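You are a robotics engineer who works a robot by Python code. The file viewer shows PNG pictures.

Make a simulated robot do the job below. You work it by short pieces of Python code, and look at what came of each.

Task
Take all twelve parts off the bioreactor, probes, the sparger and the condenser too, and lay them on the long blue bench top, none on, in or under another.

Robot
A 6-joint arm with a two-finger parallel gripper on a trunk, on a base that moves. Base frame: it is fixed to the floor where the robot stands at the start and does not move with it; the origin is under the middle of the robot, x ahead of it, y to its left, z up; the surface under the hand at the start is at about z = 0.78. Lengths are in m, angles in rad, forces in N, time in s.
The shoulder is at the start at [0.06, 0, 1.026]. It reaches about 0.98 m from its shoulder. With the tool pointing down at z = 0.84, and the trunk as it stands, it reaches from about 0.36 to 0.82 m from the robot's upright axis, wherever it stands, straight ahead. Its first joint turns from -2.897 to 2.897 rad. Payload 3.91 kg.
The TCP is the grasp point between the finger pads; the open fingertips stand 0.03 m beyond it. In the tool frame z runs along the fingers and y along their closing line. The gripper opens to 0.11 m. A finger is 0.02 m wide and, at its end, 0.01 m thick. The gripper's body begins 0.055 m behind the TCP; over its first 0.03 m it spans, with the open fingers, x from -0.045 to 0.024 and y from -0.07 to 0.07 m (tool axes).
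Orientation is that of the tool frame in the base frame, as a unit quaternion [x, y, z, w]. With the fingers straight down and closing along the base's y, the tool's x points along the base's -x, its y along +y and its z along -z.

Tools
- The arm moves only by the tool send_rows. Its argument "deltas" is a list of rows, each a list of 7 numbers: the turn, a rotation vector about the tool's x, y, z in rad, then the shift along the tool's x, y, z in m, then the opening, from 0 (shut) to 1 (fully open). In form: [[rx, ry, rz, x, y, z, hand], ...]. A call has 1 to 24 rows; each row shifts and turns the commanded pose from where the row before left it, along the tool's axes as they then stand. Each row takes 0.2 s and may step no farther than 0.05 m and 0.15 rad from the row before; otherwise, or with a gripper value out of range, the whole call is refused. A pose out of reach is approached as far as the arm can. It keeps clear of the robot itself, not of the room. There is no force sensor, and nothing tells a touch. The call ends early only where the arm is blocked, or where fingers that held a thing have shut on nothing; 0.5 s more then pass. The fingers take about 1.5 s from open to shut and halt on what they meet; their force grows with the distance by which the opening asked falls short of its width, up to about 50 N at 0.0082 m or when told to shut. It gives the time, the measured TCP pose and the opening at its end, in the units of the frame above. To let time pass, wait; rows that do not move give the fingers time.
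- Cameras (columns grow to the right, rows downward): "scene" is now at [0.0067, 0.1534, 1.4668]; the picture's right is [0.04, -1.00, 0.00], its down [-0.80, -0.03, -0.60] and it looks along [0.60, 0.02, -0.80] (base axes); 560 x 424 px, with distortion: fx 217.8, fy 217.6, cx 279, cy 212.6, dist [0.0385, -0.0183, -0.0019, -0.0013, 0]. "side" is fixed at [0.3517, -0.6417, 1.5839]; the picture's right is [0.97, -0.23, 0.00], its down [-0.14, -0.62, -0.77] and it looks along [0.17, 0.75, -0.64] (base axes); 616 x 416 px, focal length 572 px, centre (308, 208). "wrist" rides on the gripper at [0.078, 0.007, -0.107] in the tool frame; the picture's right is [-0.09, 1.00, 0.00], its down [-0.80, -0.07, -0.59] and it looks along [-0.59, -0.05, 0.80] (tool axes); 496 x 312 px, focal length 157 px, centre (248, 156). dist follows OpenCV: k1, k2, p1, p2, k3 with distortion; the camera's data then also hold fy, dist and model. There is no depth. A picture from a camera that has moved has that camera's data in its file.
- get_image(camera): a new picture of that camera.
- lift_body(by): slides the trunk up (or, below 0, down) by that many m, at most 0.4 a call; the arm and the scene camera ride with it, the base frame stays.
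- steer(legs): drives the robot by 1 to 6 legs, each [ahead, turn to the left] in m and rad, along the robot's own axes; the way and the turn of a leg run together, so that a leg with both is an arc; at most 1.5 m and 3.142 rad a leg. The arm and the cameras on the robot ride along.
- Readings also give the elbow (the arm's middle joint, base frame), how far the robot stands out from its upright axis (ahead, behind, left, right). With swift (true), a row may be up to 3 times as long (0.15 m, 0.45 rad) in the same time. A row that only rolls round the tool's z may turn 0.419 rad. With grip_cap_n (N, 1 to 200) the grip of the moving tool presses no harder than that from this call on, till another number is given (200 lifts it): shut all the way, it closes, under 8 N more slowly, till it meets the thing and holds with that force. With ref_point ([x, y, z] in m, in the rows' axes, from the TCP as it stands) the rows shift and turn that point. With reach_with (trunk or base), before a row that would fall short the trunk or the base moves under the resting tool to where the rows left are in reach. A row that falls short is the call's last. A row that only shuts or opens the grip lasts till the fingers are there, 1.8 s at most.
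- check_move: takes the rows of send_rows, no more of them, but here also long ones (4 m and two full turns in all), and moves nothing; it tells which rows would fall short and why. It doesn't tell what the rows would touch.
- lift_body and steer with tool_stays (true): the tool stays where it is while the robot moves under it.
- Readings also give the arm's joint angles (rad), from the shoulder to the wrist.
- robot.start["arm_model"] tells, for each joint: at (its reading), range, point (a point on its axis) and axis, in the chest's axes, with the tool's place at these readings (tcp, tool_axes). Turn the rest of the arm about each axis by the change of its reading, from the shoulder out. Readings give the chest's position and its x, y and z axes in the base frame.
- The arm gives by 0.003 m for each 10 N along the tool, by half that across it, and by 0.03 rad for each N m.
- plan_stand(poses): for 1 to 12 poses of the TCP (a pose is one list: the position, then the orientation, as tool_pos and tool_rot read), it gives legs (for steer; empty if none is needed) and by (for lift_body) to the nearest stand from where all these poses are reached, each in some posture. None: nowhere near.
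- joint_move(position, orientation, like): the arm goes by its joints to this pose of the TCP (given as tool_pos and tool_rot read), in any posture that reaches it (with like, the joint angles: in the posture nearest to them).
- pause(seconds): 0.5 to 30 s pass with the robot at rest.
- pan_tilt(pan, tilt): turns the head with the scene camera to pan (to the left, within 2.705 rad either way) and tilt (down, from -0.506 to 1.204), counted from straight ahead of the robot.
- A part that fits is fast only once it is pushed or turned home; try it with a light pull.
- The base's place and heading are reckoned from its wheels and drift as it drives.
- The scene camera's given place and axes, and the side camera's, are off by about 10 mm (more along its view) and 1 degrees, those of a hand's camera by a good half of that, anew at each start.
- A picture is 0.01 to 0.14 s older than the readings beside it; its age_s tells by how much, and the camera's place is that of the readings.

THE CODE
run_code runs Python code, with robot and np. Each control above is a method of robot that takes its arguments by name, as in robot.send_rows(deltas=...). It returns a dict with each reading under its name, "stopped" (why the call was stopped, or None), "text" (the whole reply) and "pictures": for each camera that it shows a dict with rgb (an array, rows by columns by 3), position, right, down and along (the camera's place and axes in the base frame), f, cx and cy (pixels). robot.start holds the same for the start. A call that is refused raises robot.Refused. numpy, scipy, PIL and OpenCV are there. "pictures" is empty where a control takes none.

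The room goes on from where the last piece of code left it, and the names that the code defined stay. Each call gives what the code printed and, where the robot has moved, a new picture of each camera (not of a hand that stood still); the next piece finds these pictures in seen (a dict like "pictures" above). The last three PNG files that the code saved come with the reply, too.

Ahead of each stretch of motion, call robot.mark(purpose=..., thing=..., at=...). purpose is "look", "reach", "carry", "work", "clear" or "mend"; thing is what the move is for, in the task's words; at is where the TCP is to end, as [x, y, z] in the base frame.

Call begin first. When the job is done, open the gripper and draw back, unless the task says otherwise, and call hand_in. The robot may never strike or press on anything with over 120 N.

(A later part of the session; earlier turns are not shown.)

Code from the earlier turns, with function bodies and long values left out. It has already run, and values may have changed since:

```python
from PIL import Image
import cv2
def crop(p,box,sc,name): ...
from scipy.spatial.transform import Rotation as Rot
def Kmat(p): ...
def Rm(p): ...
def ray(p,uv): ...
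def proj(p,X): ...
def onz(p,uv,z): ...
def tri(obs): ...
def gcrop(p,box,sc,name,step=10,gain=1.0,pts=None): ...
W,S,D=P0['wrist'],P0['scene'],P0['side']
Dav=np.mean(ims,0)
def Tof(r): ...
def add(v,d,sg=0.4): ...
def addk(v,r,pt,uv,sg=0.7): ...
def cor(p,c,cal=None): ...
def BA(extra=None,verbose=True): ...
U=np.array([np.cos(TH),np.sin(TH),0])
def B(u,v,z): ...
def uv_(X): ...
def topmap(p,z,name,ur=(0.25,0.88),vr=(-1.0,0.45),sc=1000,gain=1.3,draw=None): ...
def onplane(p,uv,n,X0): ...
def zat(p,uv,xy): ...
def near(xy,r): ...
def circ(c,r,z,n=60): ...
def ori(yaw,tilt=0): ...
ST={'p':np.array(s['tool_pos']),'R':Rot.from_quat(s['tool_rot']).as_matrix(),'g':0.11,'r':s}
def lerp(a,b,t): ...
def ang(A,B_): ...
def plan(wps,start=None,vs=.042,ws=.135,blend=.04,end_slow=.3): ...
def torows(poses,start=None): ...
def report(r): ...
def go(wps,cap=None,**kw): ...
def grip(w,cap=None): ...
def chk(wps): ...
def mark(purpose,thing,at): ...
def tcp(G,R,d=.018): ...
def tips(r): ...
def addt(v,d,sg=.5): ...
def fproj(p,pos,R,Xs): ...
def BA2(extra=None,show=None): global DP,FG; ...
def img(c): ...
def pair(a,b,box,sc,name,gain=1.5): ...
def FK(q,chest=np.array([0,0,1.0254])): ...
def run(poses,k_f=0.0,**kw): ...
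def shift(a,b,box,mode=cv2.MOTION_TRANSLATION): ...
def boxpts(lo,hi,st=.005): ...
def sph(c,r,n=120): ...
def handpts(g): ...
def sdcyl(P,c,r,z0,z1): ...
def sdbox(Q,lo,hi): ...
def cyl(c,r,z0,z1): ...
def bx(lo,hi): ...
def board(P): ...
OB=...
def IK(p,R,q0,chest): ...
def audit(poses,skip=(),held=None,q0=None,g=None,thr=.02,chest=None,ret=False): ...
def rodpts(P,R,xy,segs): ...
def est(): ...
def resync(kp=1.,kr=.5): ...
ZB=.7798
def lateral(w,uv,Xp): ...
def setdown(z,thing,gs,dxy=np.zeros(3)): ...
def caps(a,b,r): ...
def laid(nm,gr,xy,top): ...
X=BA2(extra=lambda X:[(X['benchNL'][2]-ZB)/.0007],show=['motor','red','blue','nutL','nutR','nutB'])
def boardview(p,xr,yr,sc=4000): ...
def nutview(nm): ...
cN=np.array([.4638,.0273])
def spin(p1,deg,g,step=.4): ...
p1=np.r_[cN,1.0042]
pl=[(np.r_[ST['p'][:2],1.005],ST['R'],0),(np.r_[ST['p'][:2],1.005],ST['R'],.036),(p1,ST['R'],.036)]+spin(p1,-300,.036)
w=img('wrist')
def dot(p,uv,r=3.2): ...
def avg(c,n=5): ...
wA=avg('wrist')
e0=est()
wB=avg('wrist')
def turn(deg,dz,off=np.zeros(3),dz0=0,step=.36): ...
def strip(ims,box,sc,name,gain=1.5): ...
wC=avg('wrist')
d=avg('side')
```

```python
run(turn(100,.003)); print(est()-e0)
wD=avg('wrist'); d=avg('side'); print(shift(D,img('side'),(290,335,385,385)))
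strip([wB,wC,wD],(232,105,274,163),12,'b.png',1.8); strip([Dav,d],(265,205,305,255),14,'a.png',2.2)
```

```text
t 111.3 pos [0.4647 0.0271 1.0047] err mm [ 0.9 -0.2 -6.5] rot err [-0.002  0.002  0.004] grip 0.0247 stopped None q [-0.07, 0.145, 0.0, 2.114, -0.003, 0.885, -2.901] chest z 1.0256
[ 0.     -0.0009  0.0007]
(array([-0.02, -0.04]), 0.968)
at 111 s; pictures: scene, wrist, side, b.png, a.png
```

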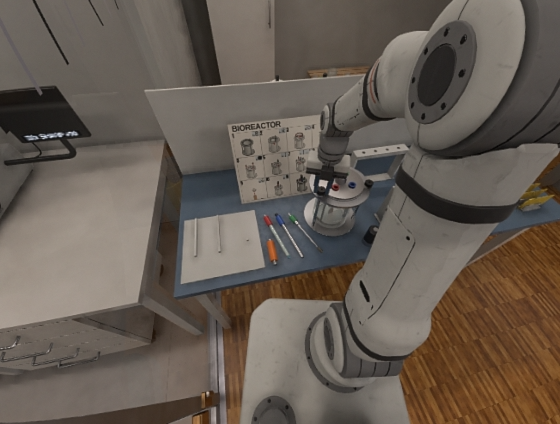

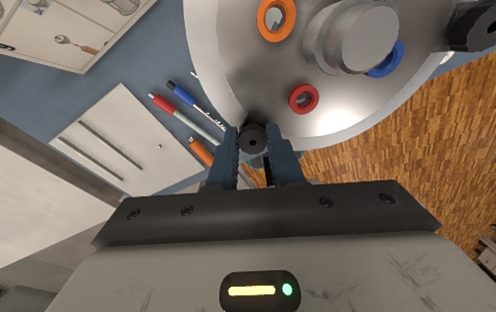

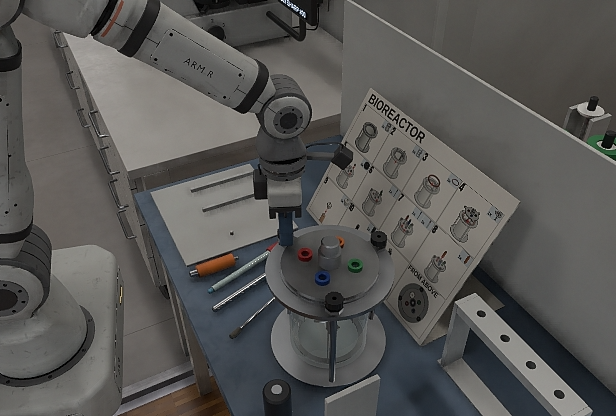

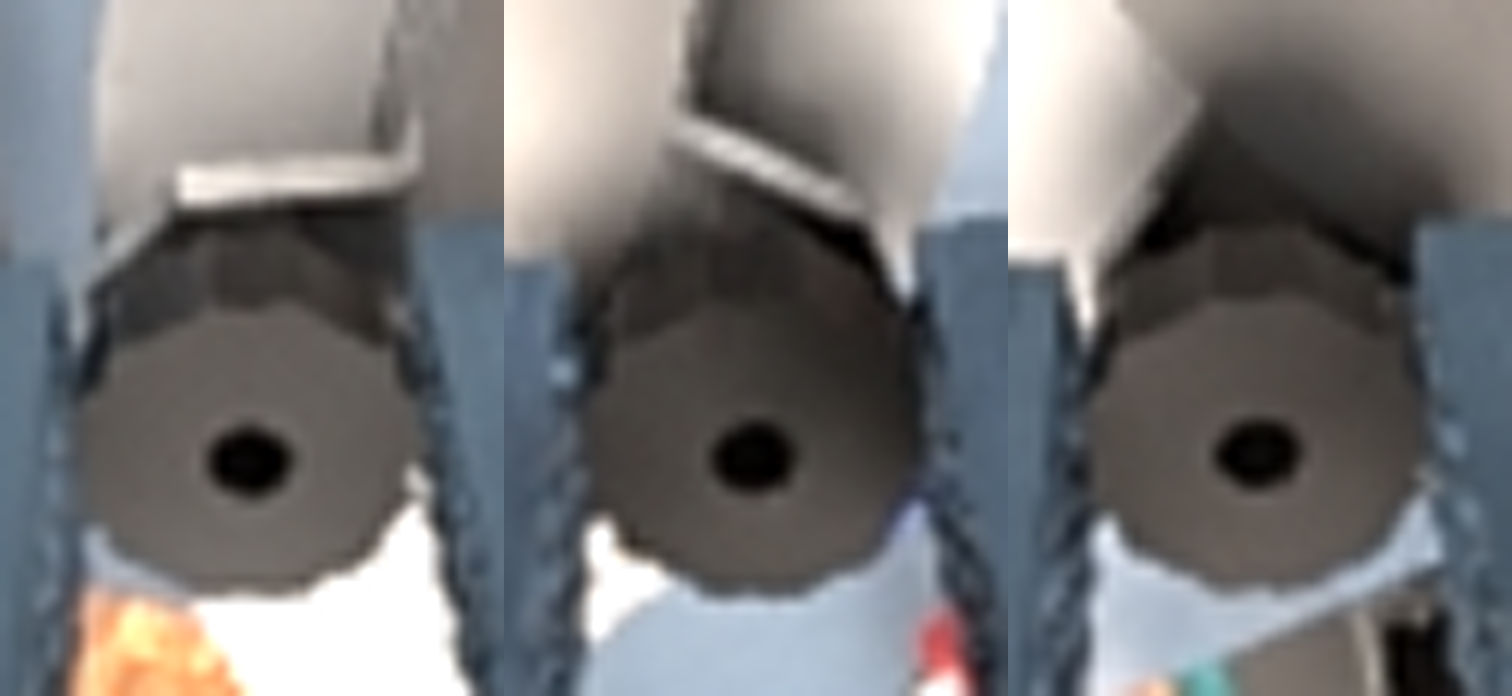

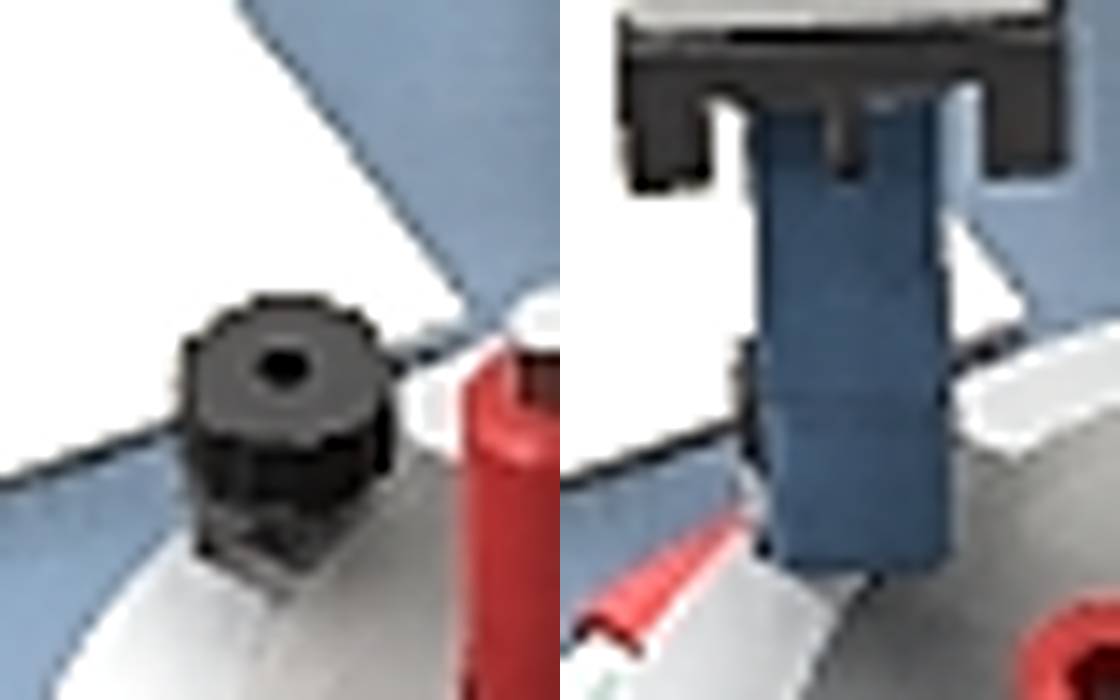

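```python
b2={c:seen[c] for c in('side','wrist')}; e1=est()
go([(ST['p']+[0,0,.004],None,None)],vs=.003); print(est()-e1)
w=img('wrist'); print(shift(b2['wrist'],w,(244,133,260,151)),shift(b2['wrist'],w,(285,80,322,116)),shift(b2['side'],img('side'),(290,335,385,385)),shift(b2['side'],img('side'),(295,245,365,290)))
pair(b2['wrist'],w,(200,80,330,180),5,'b.png',1.4)
```

```text
t 112.4 pos [0.4653 0.0268 1.0076] err mm [ 1.5 -0.5 -7.6] rot err [-0.002  0.004  0.004] grip 0.0234 stopped None q [-0.068, 0.141, 0.0, 2.108, -0.002, 0.895, -2.902] chest z 1.0255
[ 0.0006 -0.0005  0.0031]
(array([-0.18, -1.12]), 0.991) (array([-1.29, -0.09]), 0.994) (array([0., 0.]), 0.998) (array([0., 0.]), 0.997)
at 112 s; pictures: scene, wrist, side, b.png
```

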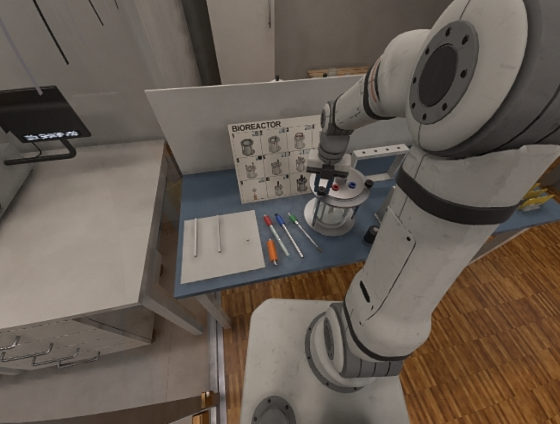

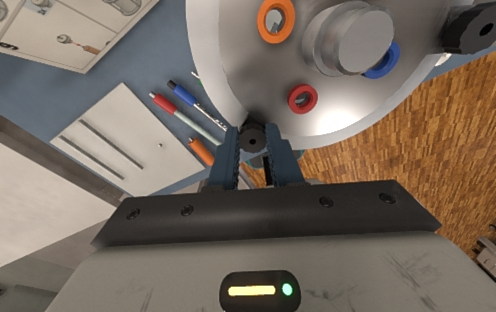

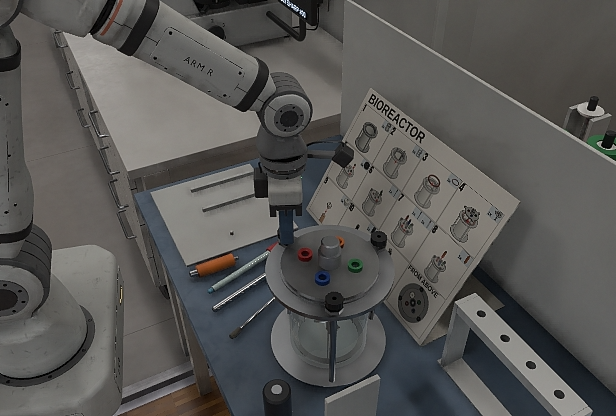

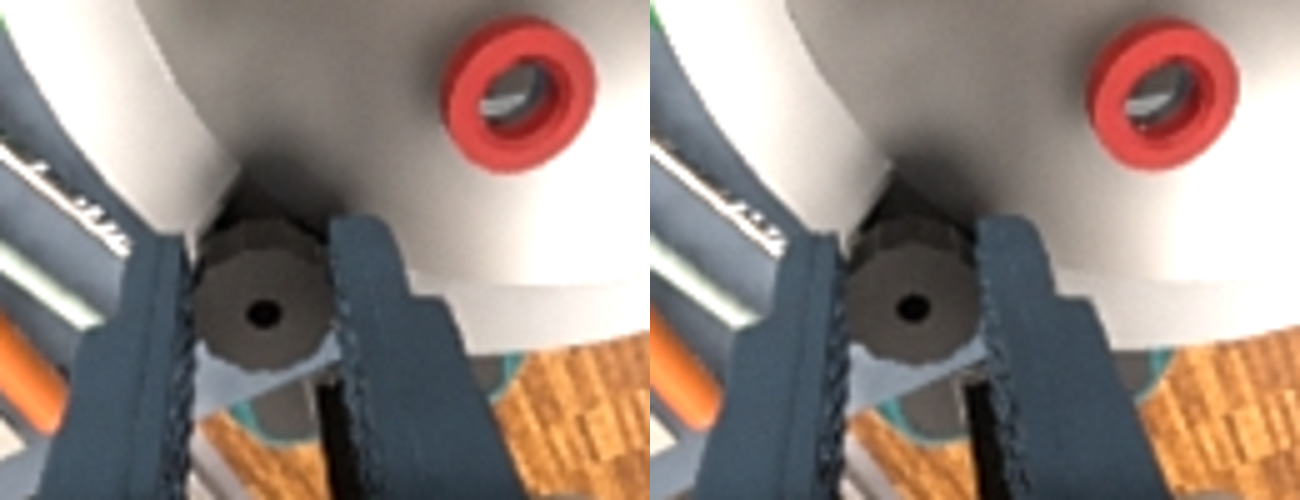

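```python
p1=np.r_[cN,1.0042]
pl=[(np.r_[ST['p'][:2],1.0078],ST['R'],0),(np.r_[ST['p'][:2],1.0078],ST['R'],.036),(p1,ST['R'],.036)]
ST0=dict(ST); ST.update(p=p1,g=.036); pl+=turn(-310,0,step=.41); ST.update(ST0)
run(pl)
wE=avg('wrist'); d=avg('side'); print('side dot',dot(d,(284.6,230)))
A_={'rgb':wA.astype(np.uint8)};E_={'rgb':wE.astype(np.uint8)}
print('nut dot',shift(A_,E_,(245,137,260,151)),'lug',shift(A_,E_,(240,100,280,123)),'red port',shift(A_,E_,(300,130,325,158)),'orange',shift(A_,E_,(328,66,368,106)))
strip([wA,wE],(225,105,280,163),12,'b.png',1.6); strip([Dav,d],(265,205,305,255),14,'a.png',2.2)
```

```text
t 116.8 pos [0.463  0.0277 1.0021] err mm [-0.8  0.4 -2.1] rot err [-0.003  0.001 -0.007] grip 0.0363 stopped None q [-0.07, 0.148, 0.0, 2.115, -0.002, 0.88, 2.52] chest z 1.0258
side dot [284.7724 230.2029]
nut dot (array([ 0.36, -0.33]), 0.98) lug (array([ 0.62, -0.99]), 0.944) red port (array([ 0.38, -0.68]), 0.98) orange (array([ 0.84, -1.17]), 0.985)
at 117 s; pictures: scene, wrist, side, b.png, a.png
```

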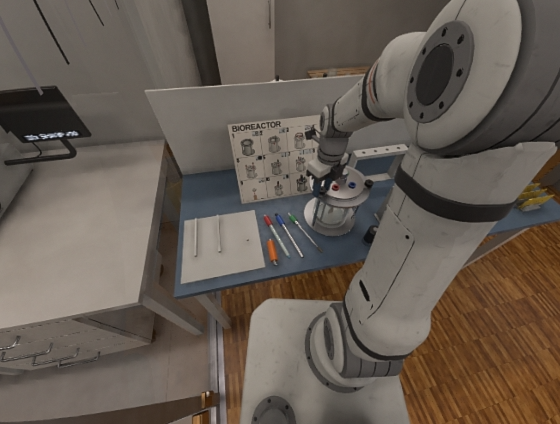

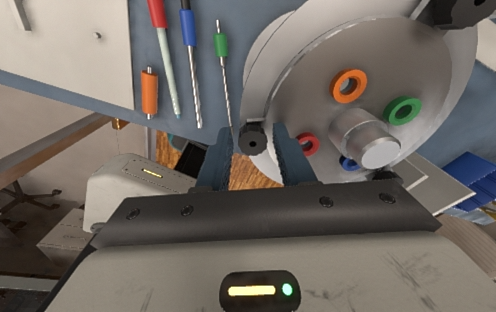

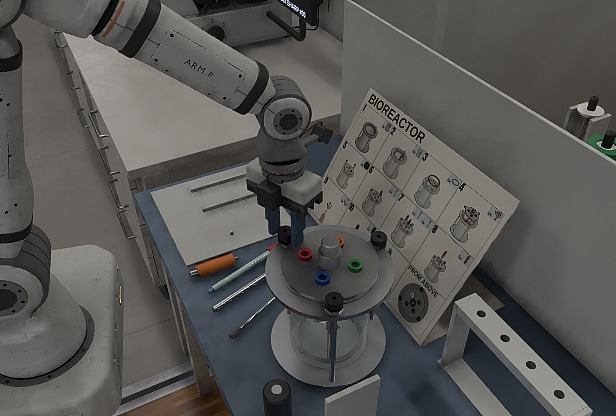

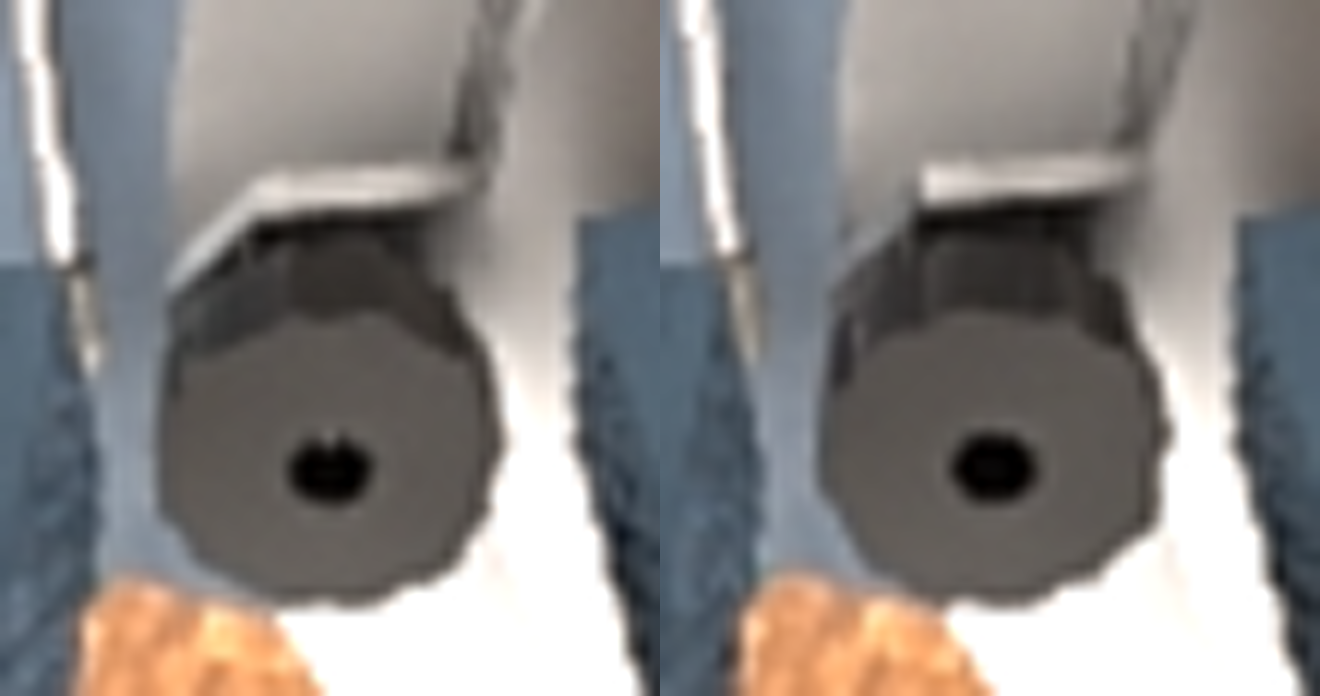

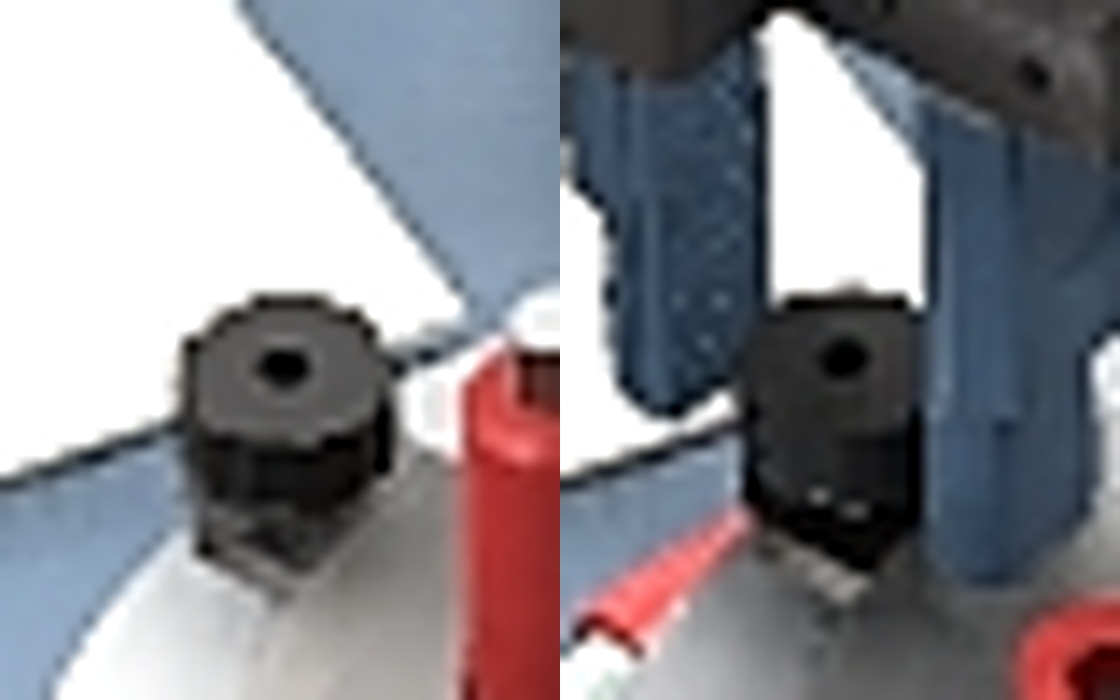

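```python
grip(0,cap=25); e0=est(); c0=ST['p'][2]; tot=0
for i,deg in enumerate((110,200)):
    run(turn(deg,.0008*deg/360,dz0=.0035 if i==0 else 0)); tot+=deg
    rise=est()[2]-e0[2]; print(tot,'rise',rise,'asked',ST['p'][2]-c0)
    if rise>.0027: break
d=avg('side'); strip([Dav,d],(265,205,305,255),14,'a.png',2.2); strip([wE,avg('wrist')],(225,95,280,163),10,'b.png',1.6)
```

```text
t 117.8 pos [0.463  0.029  1.0041] err mm [-0.8  1.7 -0.1] rot err [-0.003  0.003 -0.   ] grip 0.0237 stopped None q [-0.07, 0.148, 0.0, 2.115, -0.002, 0.881, 2.515] chest z 1.0258
t 119.6 pos [0.4614 0.0273 1.0046] err mm [-2.4  0.  -3.3] rot err [-0.001  0.004 -0.002] grip 0.0235 stopped None q [-0.07, 0.143, 0.0, 2.119, -0.002, 0.883, 0.595] chest z 1.0258
110 rise 0.0006432926583233023 asked 0.00374444444444455
t 122.2 pos [0.4642 0.0277 1.0045] err mm [ 0.4  0.4 -3.9] rot err [-0.002  0.002  0.002] grip 0.0234 stopped None q [-0.068, 0.145, 0.0, 2.114, -0.003, 0.885, -2.899] chest z 1.0258
310 rise 0.0009625320087089939 asked 0.00418888888888902
at 122 s; pictures: scene, wrist, side, a.png, b.png
```

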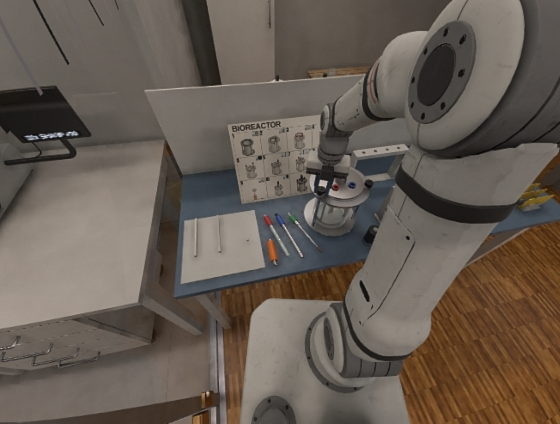

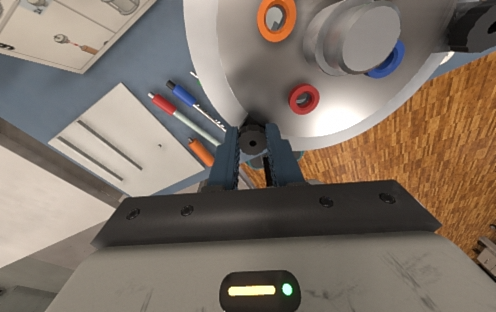

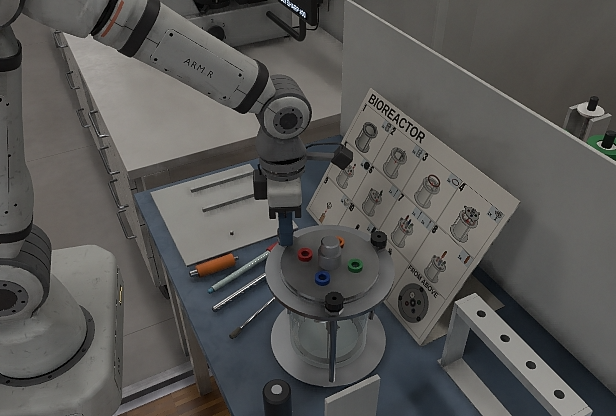

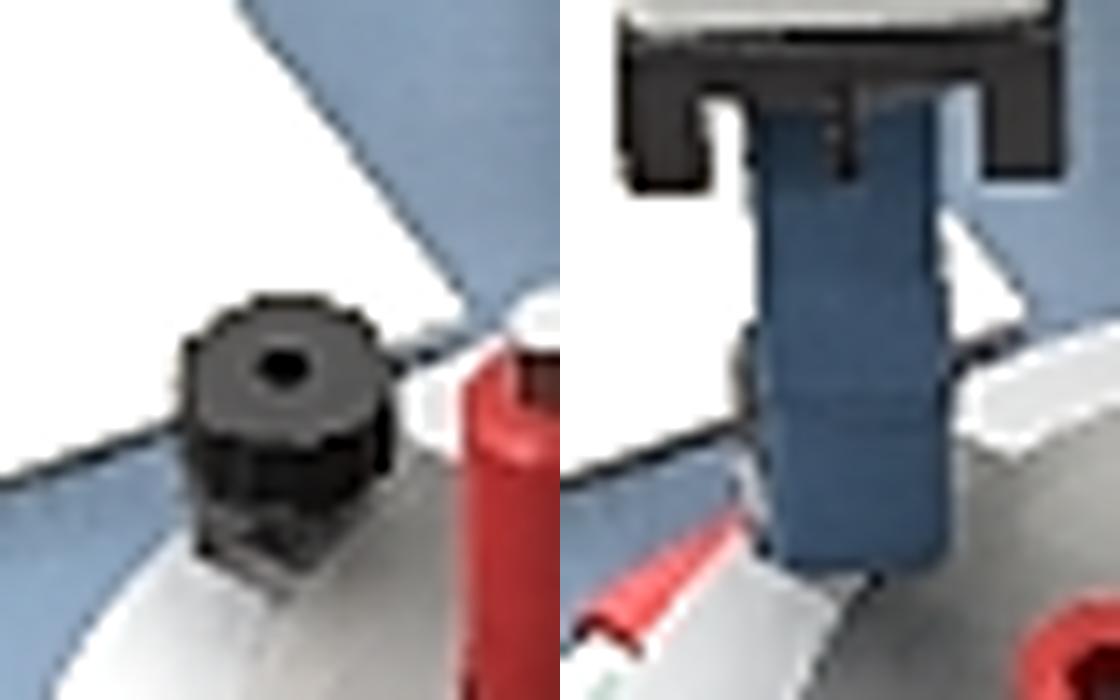

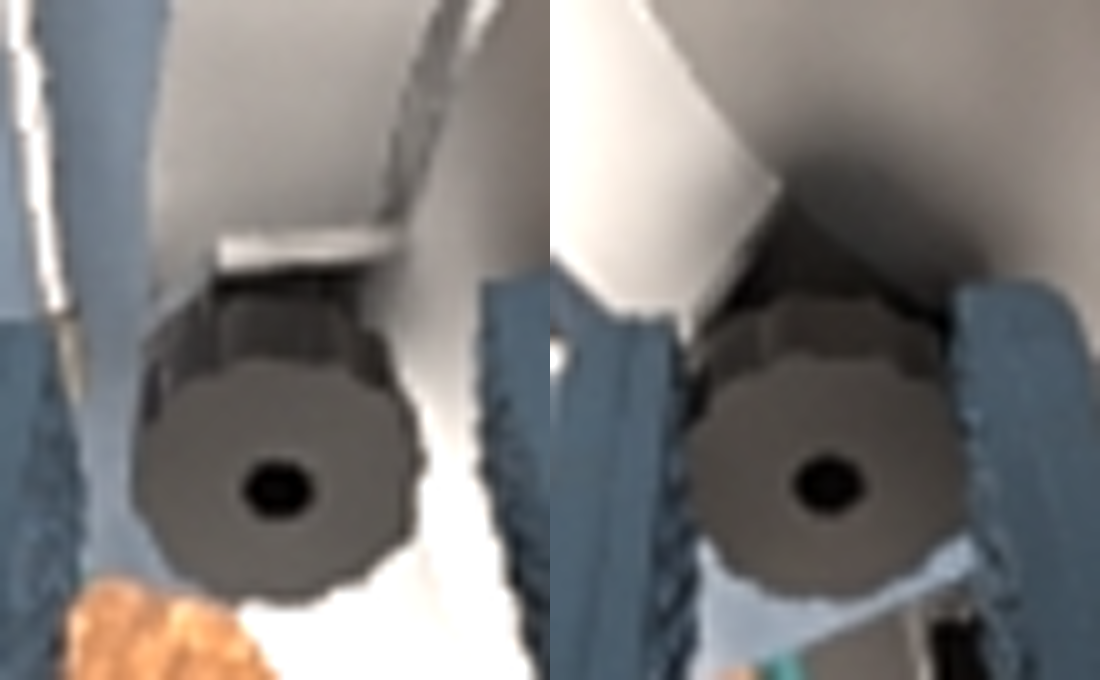

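```python
def windback(p1,deg=315):
    z=est()[2]+.0005
    pl=[(np.r_[ST['p'][:2],z],ST['R'],.0225),(np.r_[ST['p'][:2],z],ST['R'],.035)]
    ST0=dict(ST); ST.update(p=np.array(p1),g=.035); pl+=turn(-deg,0,step=.41); ST.update(ST0)
    run(pl)
def stroke(degs=(315,),lift=.004):
    grip(0,cap=25); e0=est(); tot=0
    for i,deg in enumerate(degs):
        run(turn(deg,.0008*deg/360,dz0=lift if i==0 else 0,step=.40)); tot+=deg
        rise=est()[2]-e0[2]; print('   turned',tot,'rise %.4f'%rise)
        if rise>.003: return True
    return False
zc=1.0042
for k in range(2):
    zc+=.0007
    windback(np.r_[cN,zc]); dd=dot(avg('side'),(284.7,229.8)); print('side dot',dd)
    free=stroke((160,155))
    if free: break
print(free)
d=avg('side'); strip([Dav,d],(265,205,305,255),14,'a.png',2.2); strip([wE,avg('wrist')],(225,95,280,163),10,'b.png',1.6)
```

```text
t 126.3 pos [0.4653 0.0274 1.0039] err mm [ 1.5  0.1 -1. ] rot err [0.002 0.001 0.   ] grip 0.0354 stopped None q [-0.066, 0.148, 0.0, 2.115, 0.002, 0.88, 2.597] chest z 1.0258
side dot [284.6955 229.6374]
t 127.4 pos [0.4637 0.0278 1.003 ] err mm [-0.1  0.5 -1.9] rot err [ 0.001  0.003 -0.002] grip 0.0231 stopped None q [-0.066, 0.148, 0.0, 2.117, 0.003, 0.88, 2.597] chest z 1.0258
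t 129.6 pos [0.4619 0.0272 1.0036] err mm [-1.9 -0.1 -5.7] rot err [-0.005  0.005  0.001] grip 0.0231 stopped None q [-0.068, 0.145, 0.0, 2.117, -0.003, 0.883, -0.19] chest z 1.0257
   turned 160 rise 0.0009
t 131.7 pos [0.4629 0.0276 1.0036] err mm [-0.9  0.3 -6. ] rot err [-0.004  0.004  0.   ] grip 0.0231 stopped None q [-0.07, 0.147, 0.0, 2.114, -0.003, 0.885, -2.896] chest z 1.0258
   turned 315 rise 0.0010
t 135.6 pos [0.4626 0.0277 1.0034] err mm [-1.2  0.4 -2.2] rot err [ 0.002  0.001 -0.008] grip 0.0354 stopped None q [-0.068, 0.148, 0.0, 2.117, 0.003, 0.876, 2.606] chest z 1.0258
side dot [284.7736 229.4566]
t 136.9 pos [0.4629 0.0278 1.0031] err mm [-0.9  0.5 -2.5] rot err [ 0.001 -0.002 -0.002] grip 0.0233 stopped None q [-0.068, 0.148, 0.0, 2.119, 0.002, 0.874, 2.599] chest z 1.0258
t 139.1 pos [0.4628 0.0277 1.0035] err mm [-1.   0.4 -6.5] rot err [-0.005  0.005 -0.003] grip 0.0232 stopped None q [-0.07, 0.145, 0.0, 2.121, -0.005, 0.881, -0.187] chest z 1.0258
   turned 160 rise 0.0005
t 141.2 pos [0.4645 0.0273 1.004 ] err mm [ 0.7  0.  -6.3] rot err [-0.006 -0.001  0.   ] grip 0.0232 stopped None q [-0.072, 0.145, 0.0, 2.117, -0.007, 0.878, -2.892] chest z 1.0259
   turned 315 rise 0.0014
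False
at 141 s; pictures: scene, wrist, side, a.png, b.png
```

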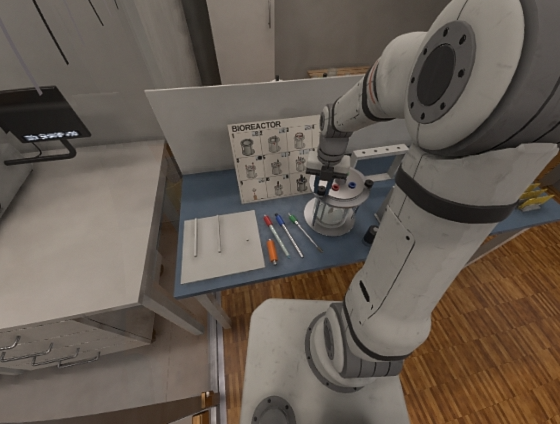

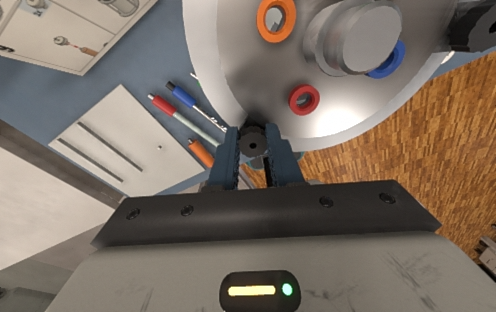

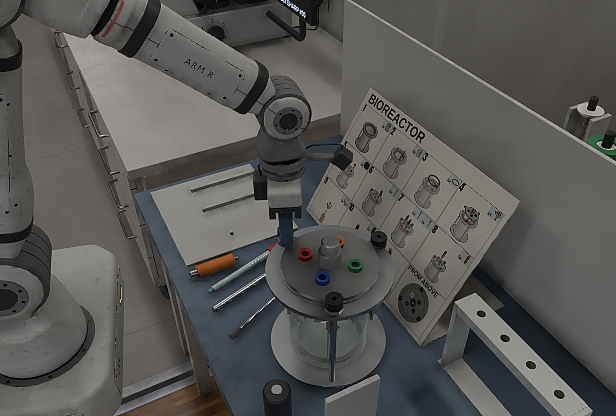

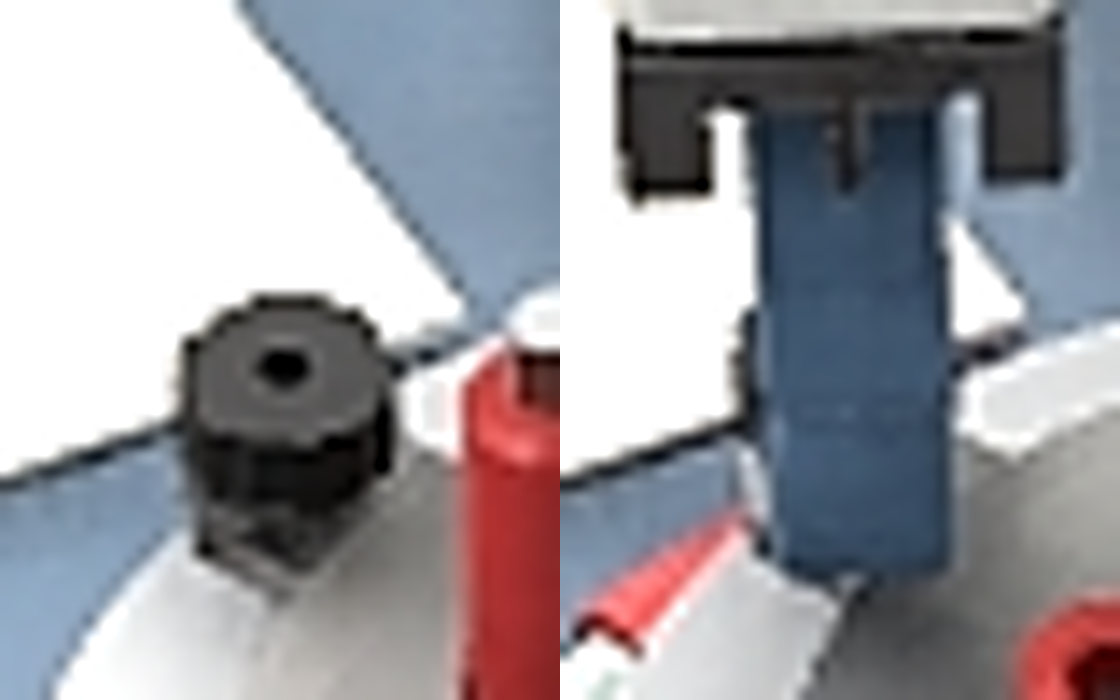

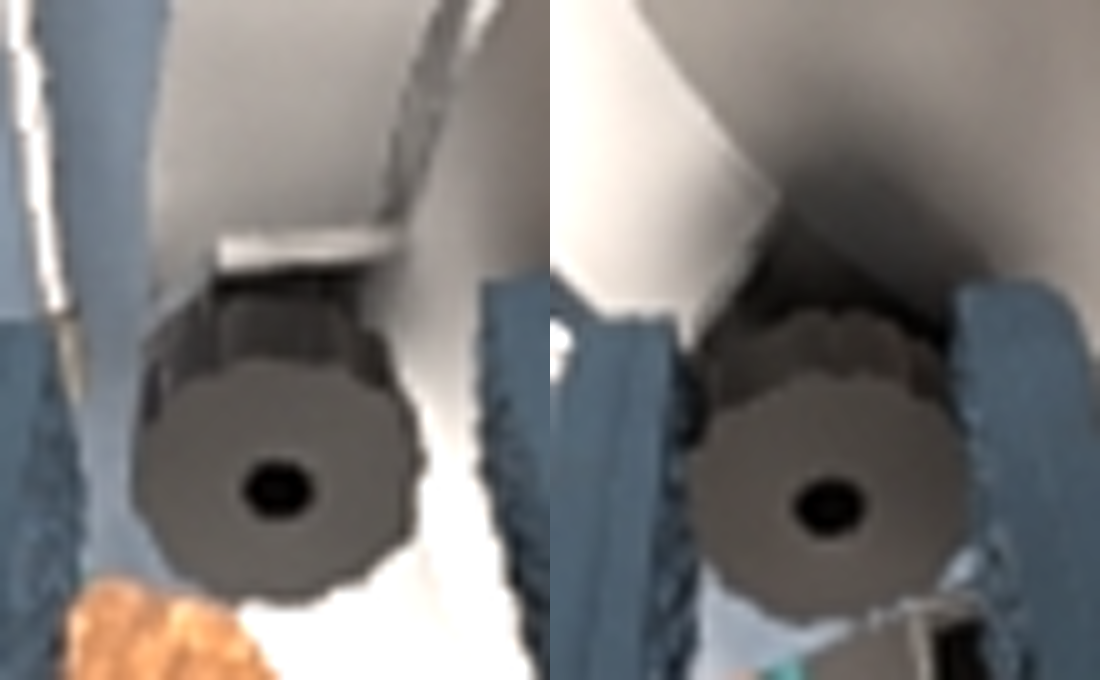

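```python
tot=1415
for k in range(3):
    zc+=.0009
    windback(np.r_[cN,zc]); dd=dot(avg('side'),(284.7,dd[1]-.3)); print('side dot',dd)
    free=stroke((315,)); tot+=315
    if free: break
print(free,tot)
d=avg('side'); strip([Dav,d],(265,205,305,255),14,'a.png',2.2); strip([wE,avg('wrist')],(225,95,280,163),10,'b.png',1.6)
```

```text
t 145.3 pos [0.4633 0.0276 1.0039] err mm [-0.5  0.3 -2.6] rot err [0. 0. 0.] grip 0.0355 stopped None q [-0.07, 0.147, 0.0, 2.115, 0.0, 0.88, 2.601] chest z 1.0272
side dot [284.6451 228.8914]
t 146.4 pos [0.4635 0.0277 1.0044] err mm [-0.3  0.4 -2.1] rot err [ 0.001  0.003 -0.002] grip 0.0234 stopped None q [-0.07, 0.147, 0.0, 2.114, 0.0, 0.881, 2.602] chest z 1.0272
t 150.0 pos [0.4637 0.0279 1.0058] err mm [-0.1  0.6 -5.4] rot err [0.006 0.003 0.   ] grip 0.0233 stopped None q [-0.065, 0.143, 0.0, 2.112, 0.005, 0.888, -2.904] chest z 1.0272
   turned 315 rise 0.0018
t 154.2 pos [0.4632 0.0265 1.0042] err mm [-0.6 -0.8 -3.2] rot err [-0.001  0.002 -0.008] grip 0.0351 stopped None q [-0.07, 0.145, 0.0, 2.117, 0.0, 0.883, 2.608] chest z 1.0272
side dot [284.5573 228.7987]
t 155.1 pos [0.4636 0.0265 1.0038] err mm [-0.2 -0.8 -3.6] rot err [ 0.001  0.003 -0.003] grip 0.0235 stopped None q [-0.07, 0.147, 0.0, 2.115, 0.0, 0.883, 2.602] chest z 1.0272
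t 158.8 pos [0.464  0.0279 1.0086] err mm [ 0.2  0.6 -3.5] rot err [-0.002  0.002 -0.002] grip 0.0235 stopped None q [-0.072, 0.141, 0.0, 2.112, -0.005, 0.892, -2.892] chest z 1.0272
   turned 315 rise 0.0041
True 2045
at 159 s; pictures: scene, wrist, side, a.png, b.png
```

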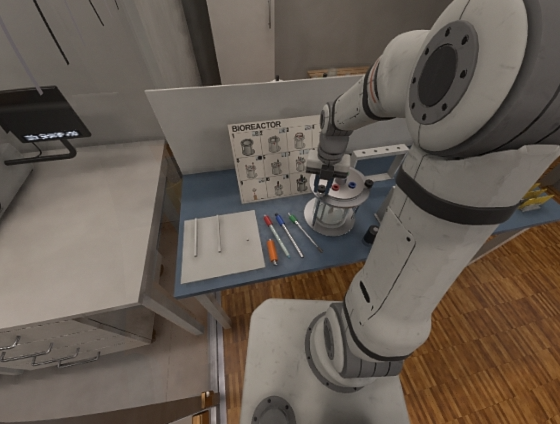

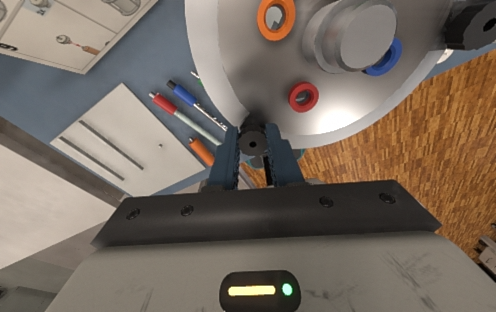

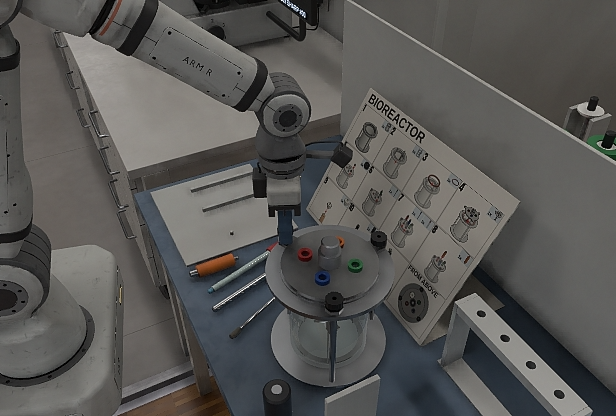

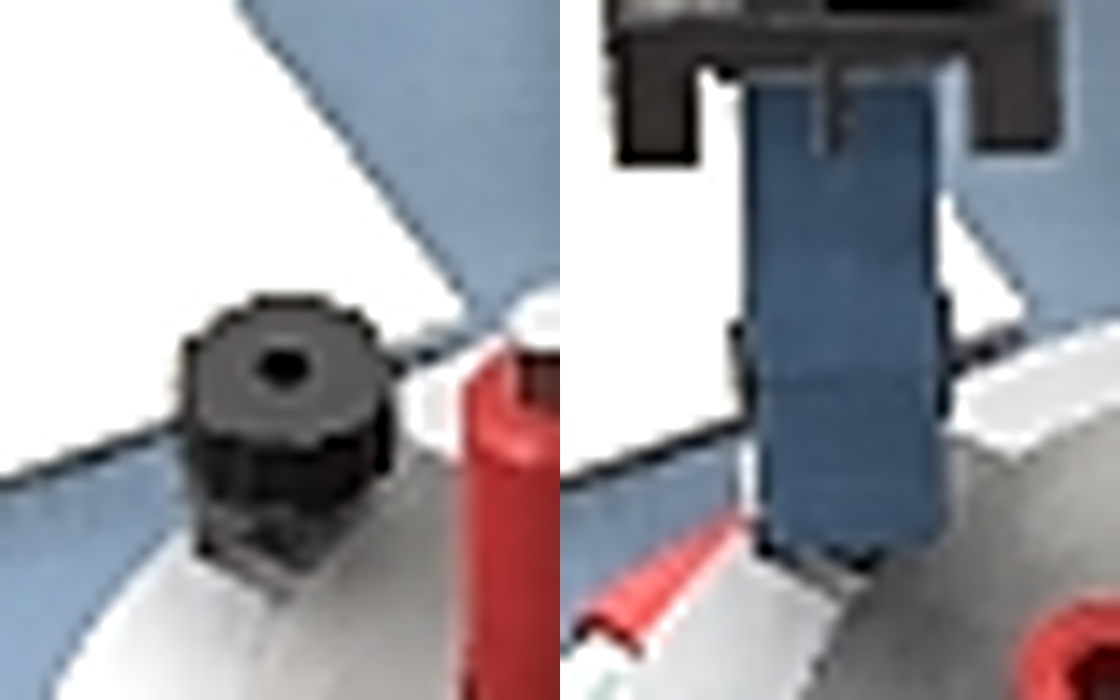

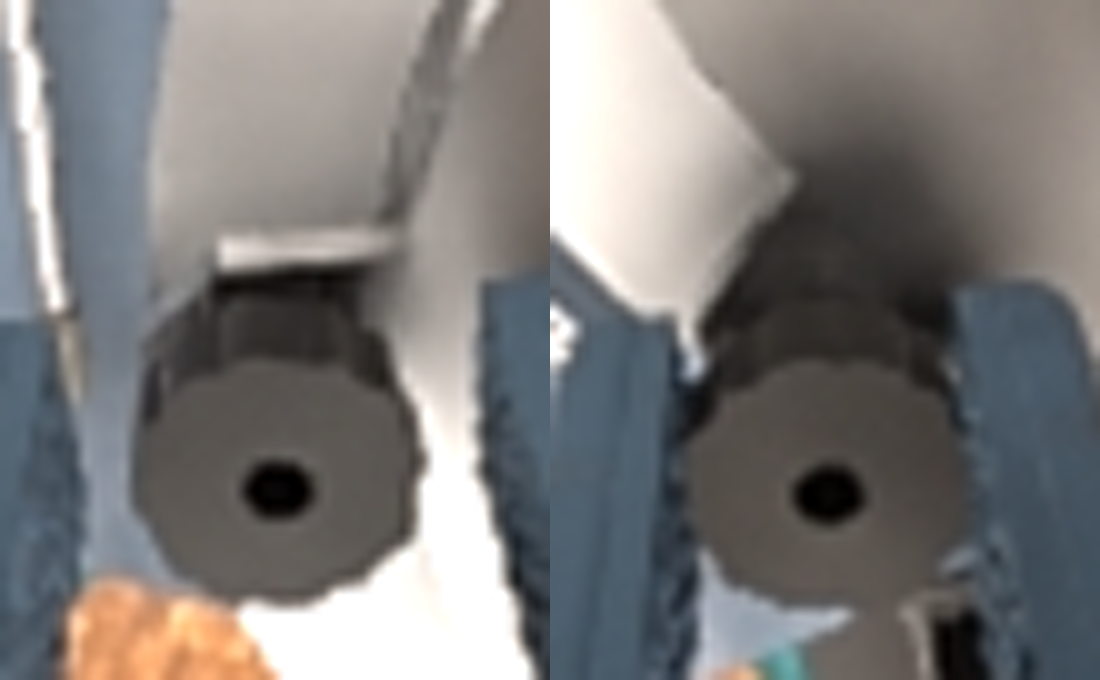

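```python
b2={c:seen[c] for c in('side','wrist')}; e1=est()
go([(ST['p']+[0,0,.007],None,None)],vs=.006); print(est()-e1)
w=img('wrist'); print(shift(b2['wrist'],w,(244,135,260,153)))
pair(b2['wrist'],w,(200,80,330,180),5,'b.png',1.4); pair(b2['side'],img('side'),(265,205,305,255),14,'a.png',2.2)
```

```text
t 159.5 pos [0.4643 0.0285 1.0162] err mm [ 0.5  1.2 -2.9] rot err [-0.004  0.    -0.004] grip 0.0235 stopped None q [-0.072, 0.133, 0.0, 2.1, -0.005, 0.913, -2.889] chest z 1.0272
[0.0005 0.0003 0.0073]
(array([-0.02,  0.01]), 0.995)
at 160 s; pictures: scene, wrist, side, b.png, a.png
```

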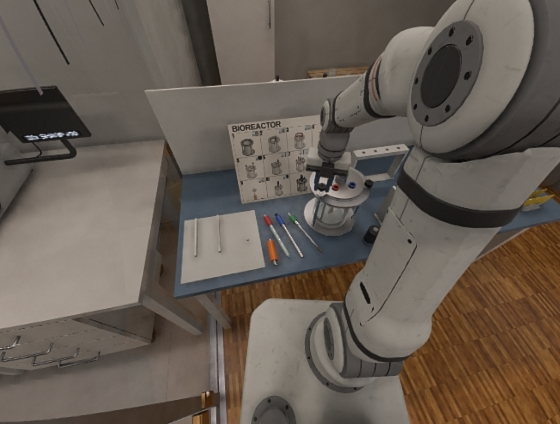

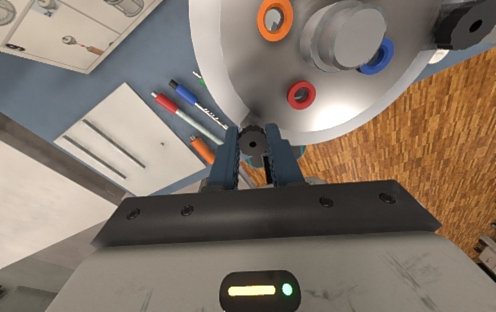

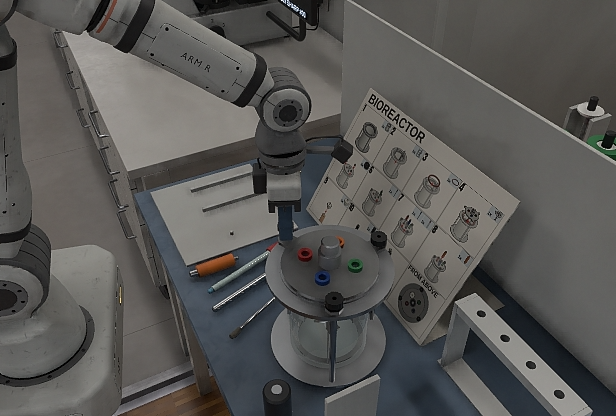

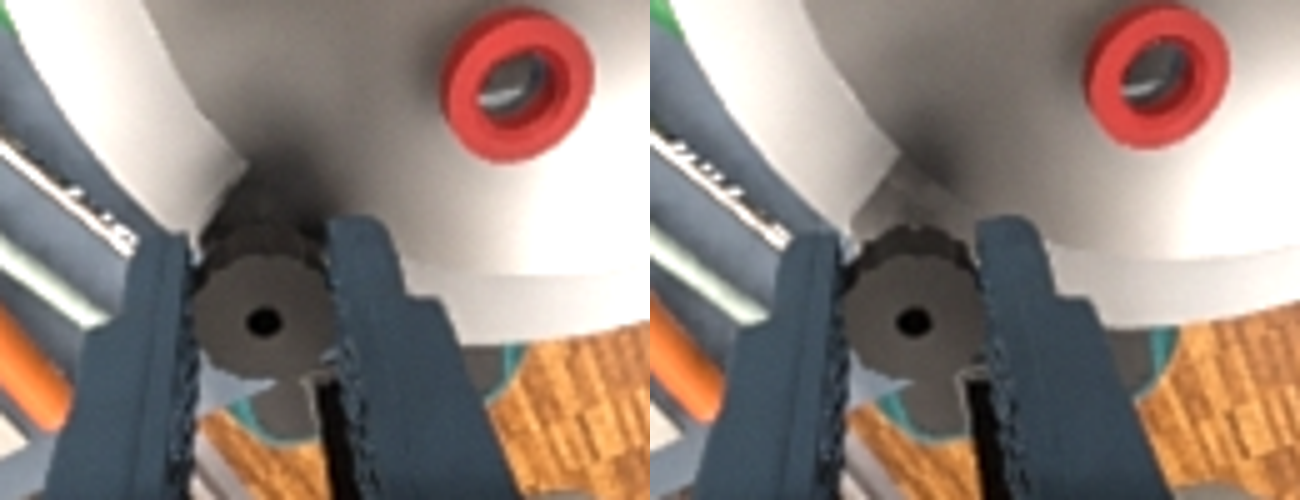

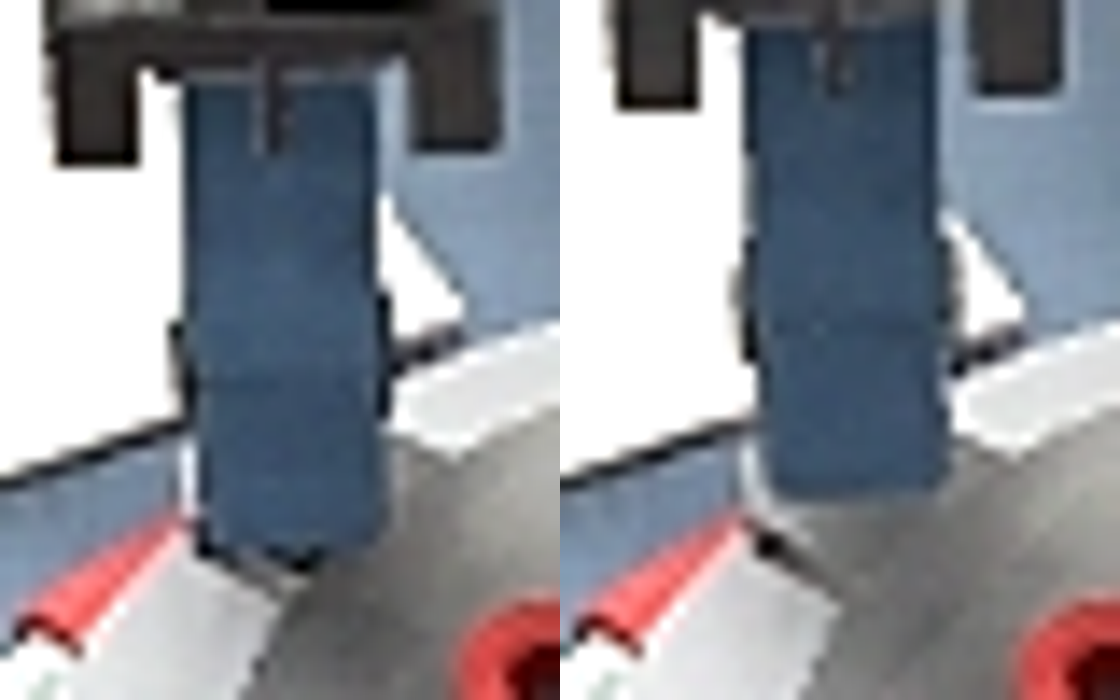

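```python
resync(1,.5); OB['nutL']=cyl(X['nutL'],.012,.95,.98)
Rp=ori(14.15,0); Pq=B(.578,.088,ZB+.0315)
p=ST['p']
pl=plan([(p+[0,0,.03],ori(165,0),None,.015),(B(.52,.05,1.02),ori(70,0),None,.06),(Pq-.005*U+[0,0,.06],Rp,None,.03),(Pq+[0,0,.014],None,None)],ws=.145)
audit(pl+[(Pq,Rp,.034)],g=.034,thr=.03)
for v in(.046,.004): audit([(B(.578,v,ZB+.0315+dz),Rp,.034) for dz in (0,.03,.06,.09,.12)],thr=.03)
```

```text
23 rows; clear: [(('fing', 'bench'), (0.9), 22), (('fing', 'mat'), (4.0), 22), (('fing', 'nutL'), (22.8), 0), (('fing', 'ports'), (28.8), 0)]
  ik err 0.0000 qmin [-0.44  0.1   0.    1.83 -0.    0.59 -2.89] qmax [-0.07  0.72  0.    2.1   0.    0.99  0.2 ] maxstep [0.03 0.07 0.   0.02 0.   0.05 0.17]
5 rows; clear: [(('fing', 'bench'), (0.9), 0)]
  ik err 0.0000 qmin [-0.36  0.13  0.    1.81 -0.    0.58 -2.89] qmax [-0.07  0.71  0.    2.1   0.    0.91  0.12] maxstep [0.29 0.58 0.   0.25 0.01 0.34 3.01]
5 rows; clear: [(('fing', 'bench'), (0.9), 0), (('body', 'reactor'), (23.3), 0)]
  ik err 0.0000 qmin [-0.28  0.13  0.    1.82 -0.    0.57 -2.89] qmax [-0.07  0.71  0.    2.1   0.    0.91  0.04] maxstep [0.21 0.57 0.   0.24 0.01 0.34 2.92]
at 160 s; pictures: none, as the robot has not moved
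```

```python
Pq=B(.578,.084,ZB+.0315)
pl=plan([(p+[0,0,.03],ori(165,0),None,.015),(B(.52,.05,1.02),ori(70,0),None,.06),(Pq-.005*U+[0,0,.06],Rp,None,.03),(Pq+[0,0,.014],None,None)],ws=.145)
mark('carry','thumb nut',Pq)
run(pl); print(est()-ST['p'])
gcrop(img('side'),(260,190,340,270),11,'a.png',gain=1.8,step=5)
gcrop(img('scene'),(245,185,295,235),14,'b.png',gain=1.6,step=5)
```

```text
t 164.5 pos [0.5413 0.2213 0.8242] err mm [ 1.4 -1.4 -1.1] rot err [ 0.004  0.002 -0.   ] grip 0.0235 stopped None q [-0.431, 0.695, 0.0, 1.831, 0.005, 0.618, 0.182] chest z 1.0272
[ 0.0012 -0.0012 -0.0006]
at 164 s; pictures: scene, wrist, side, a.png, b.png
```

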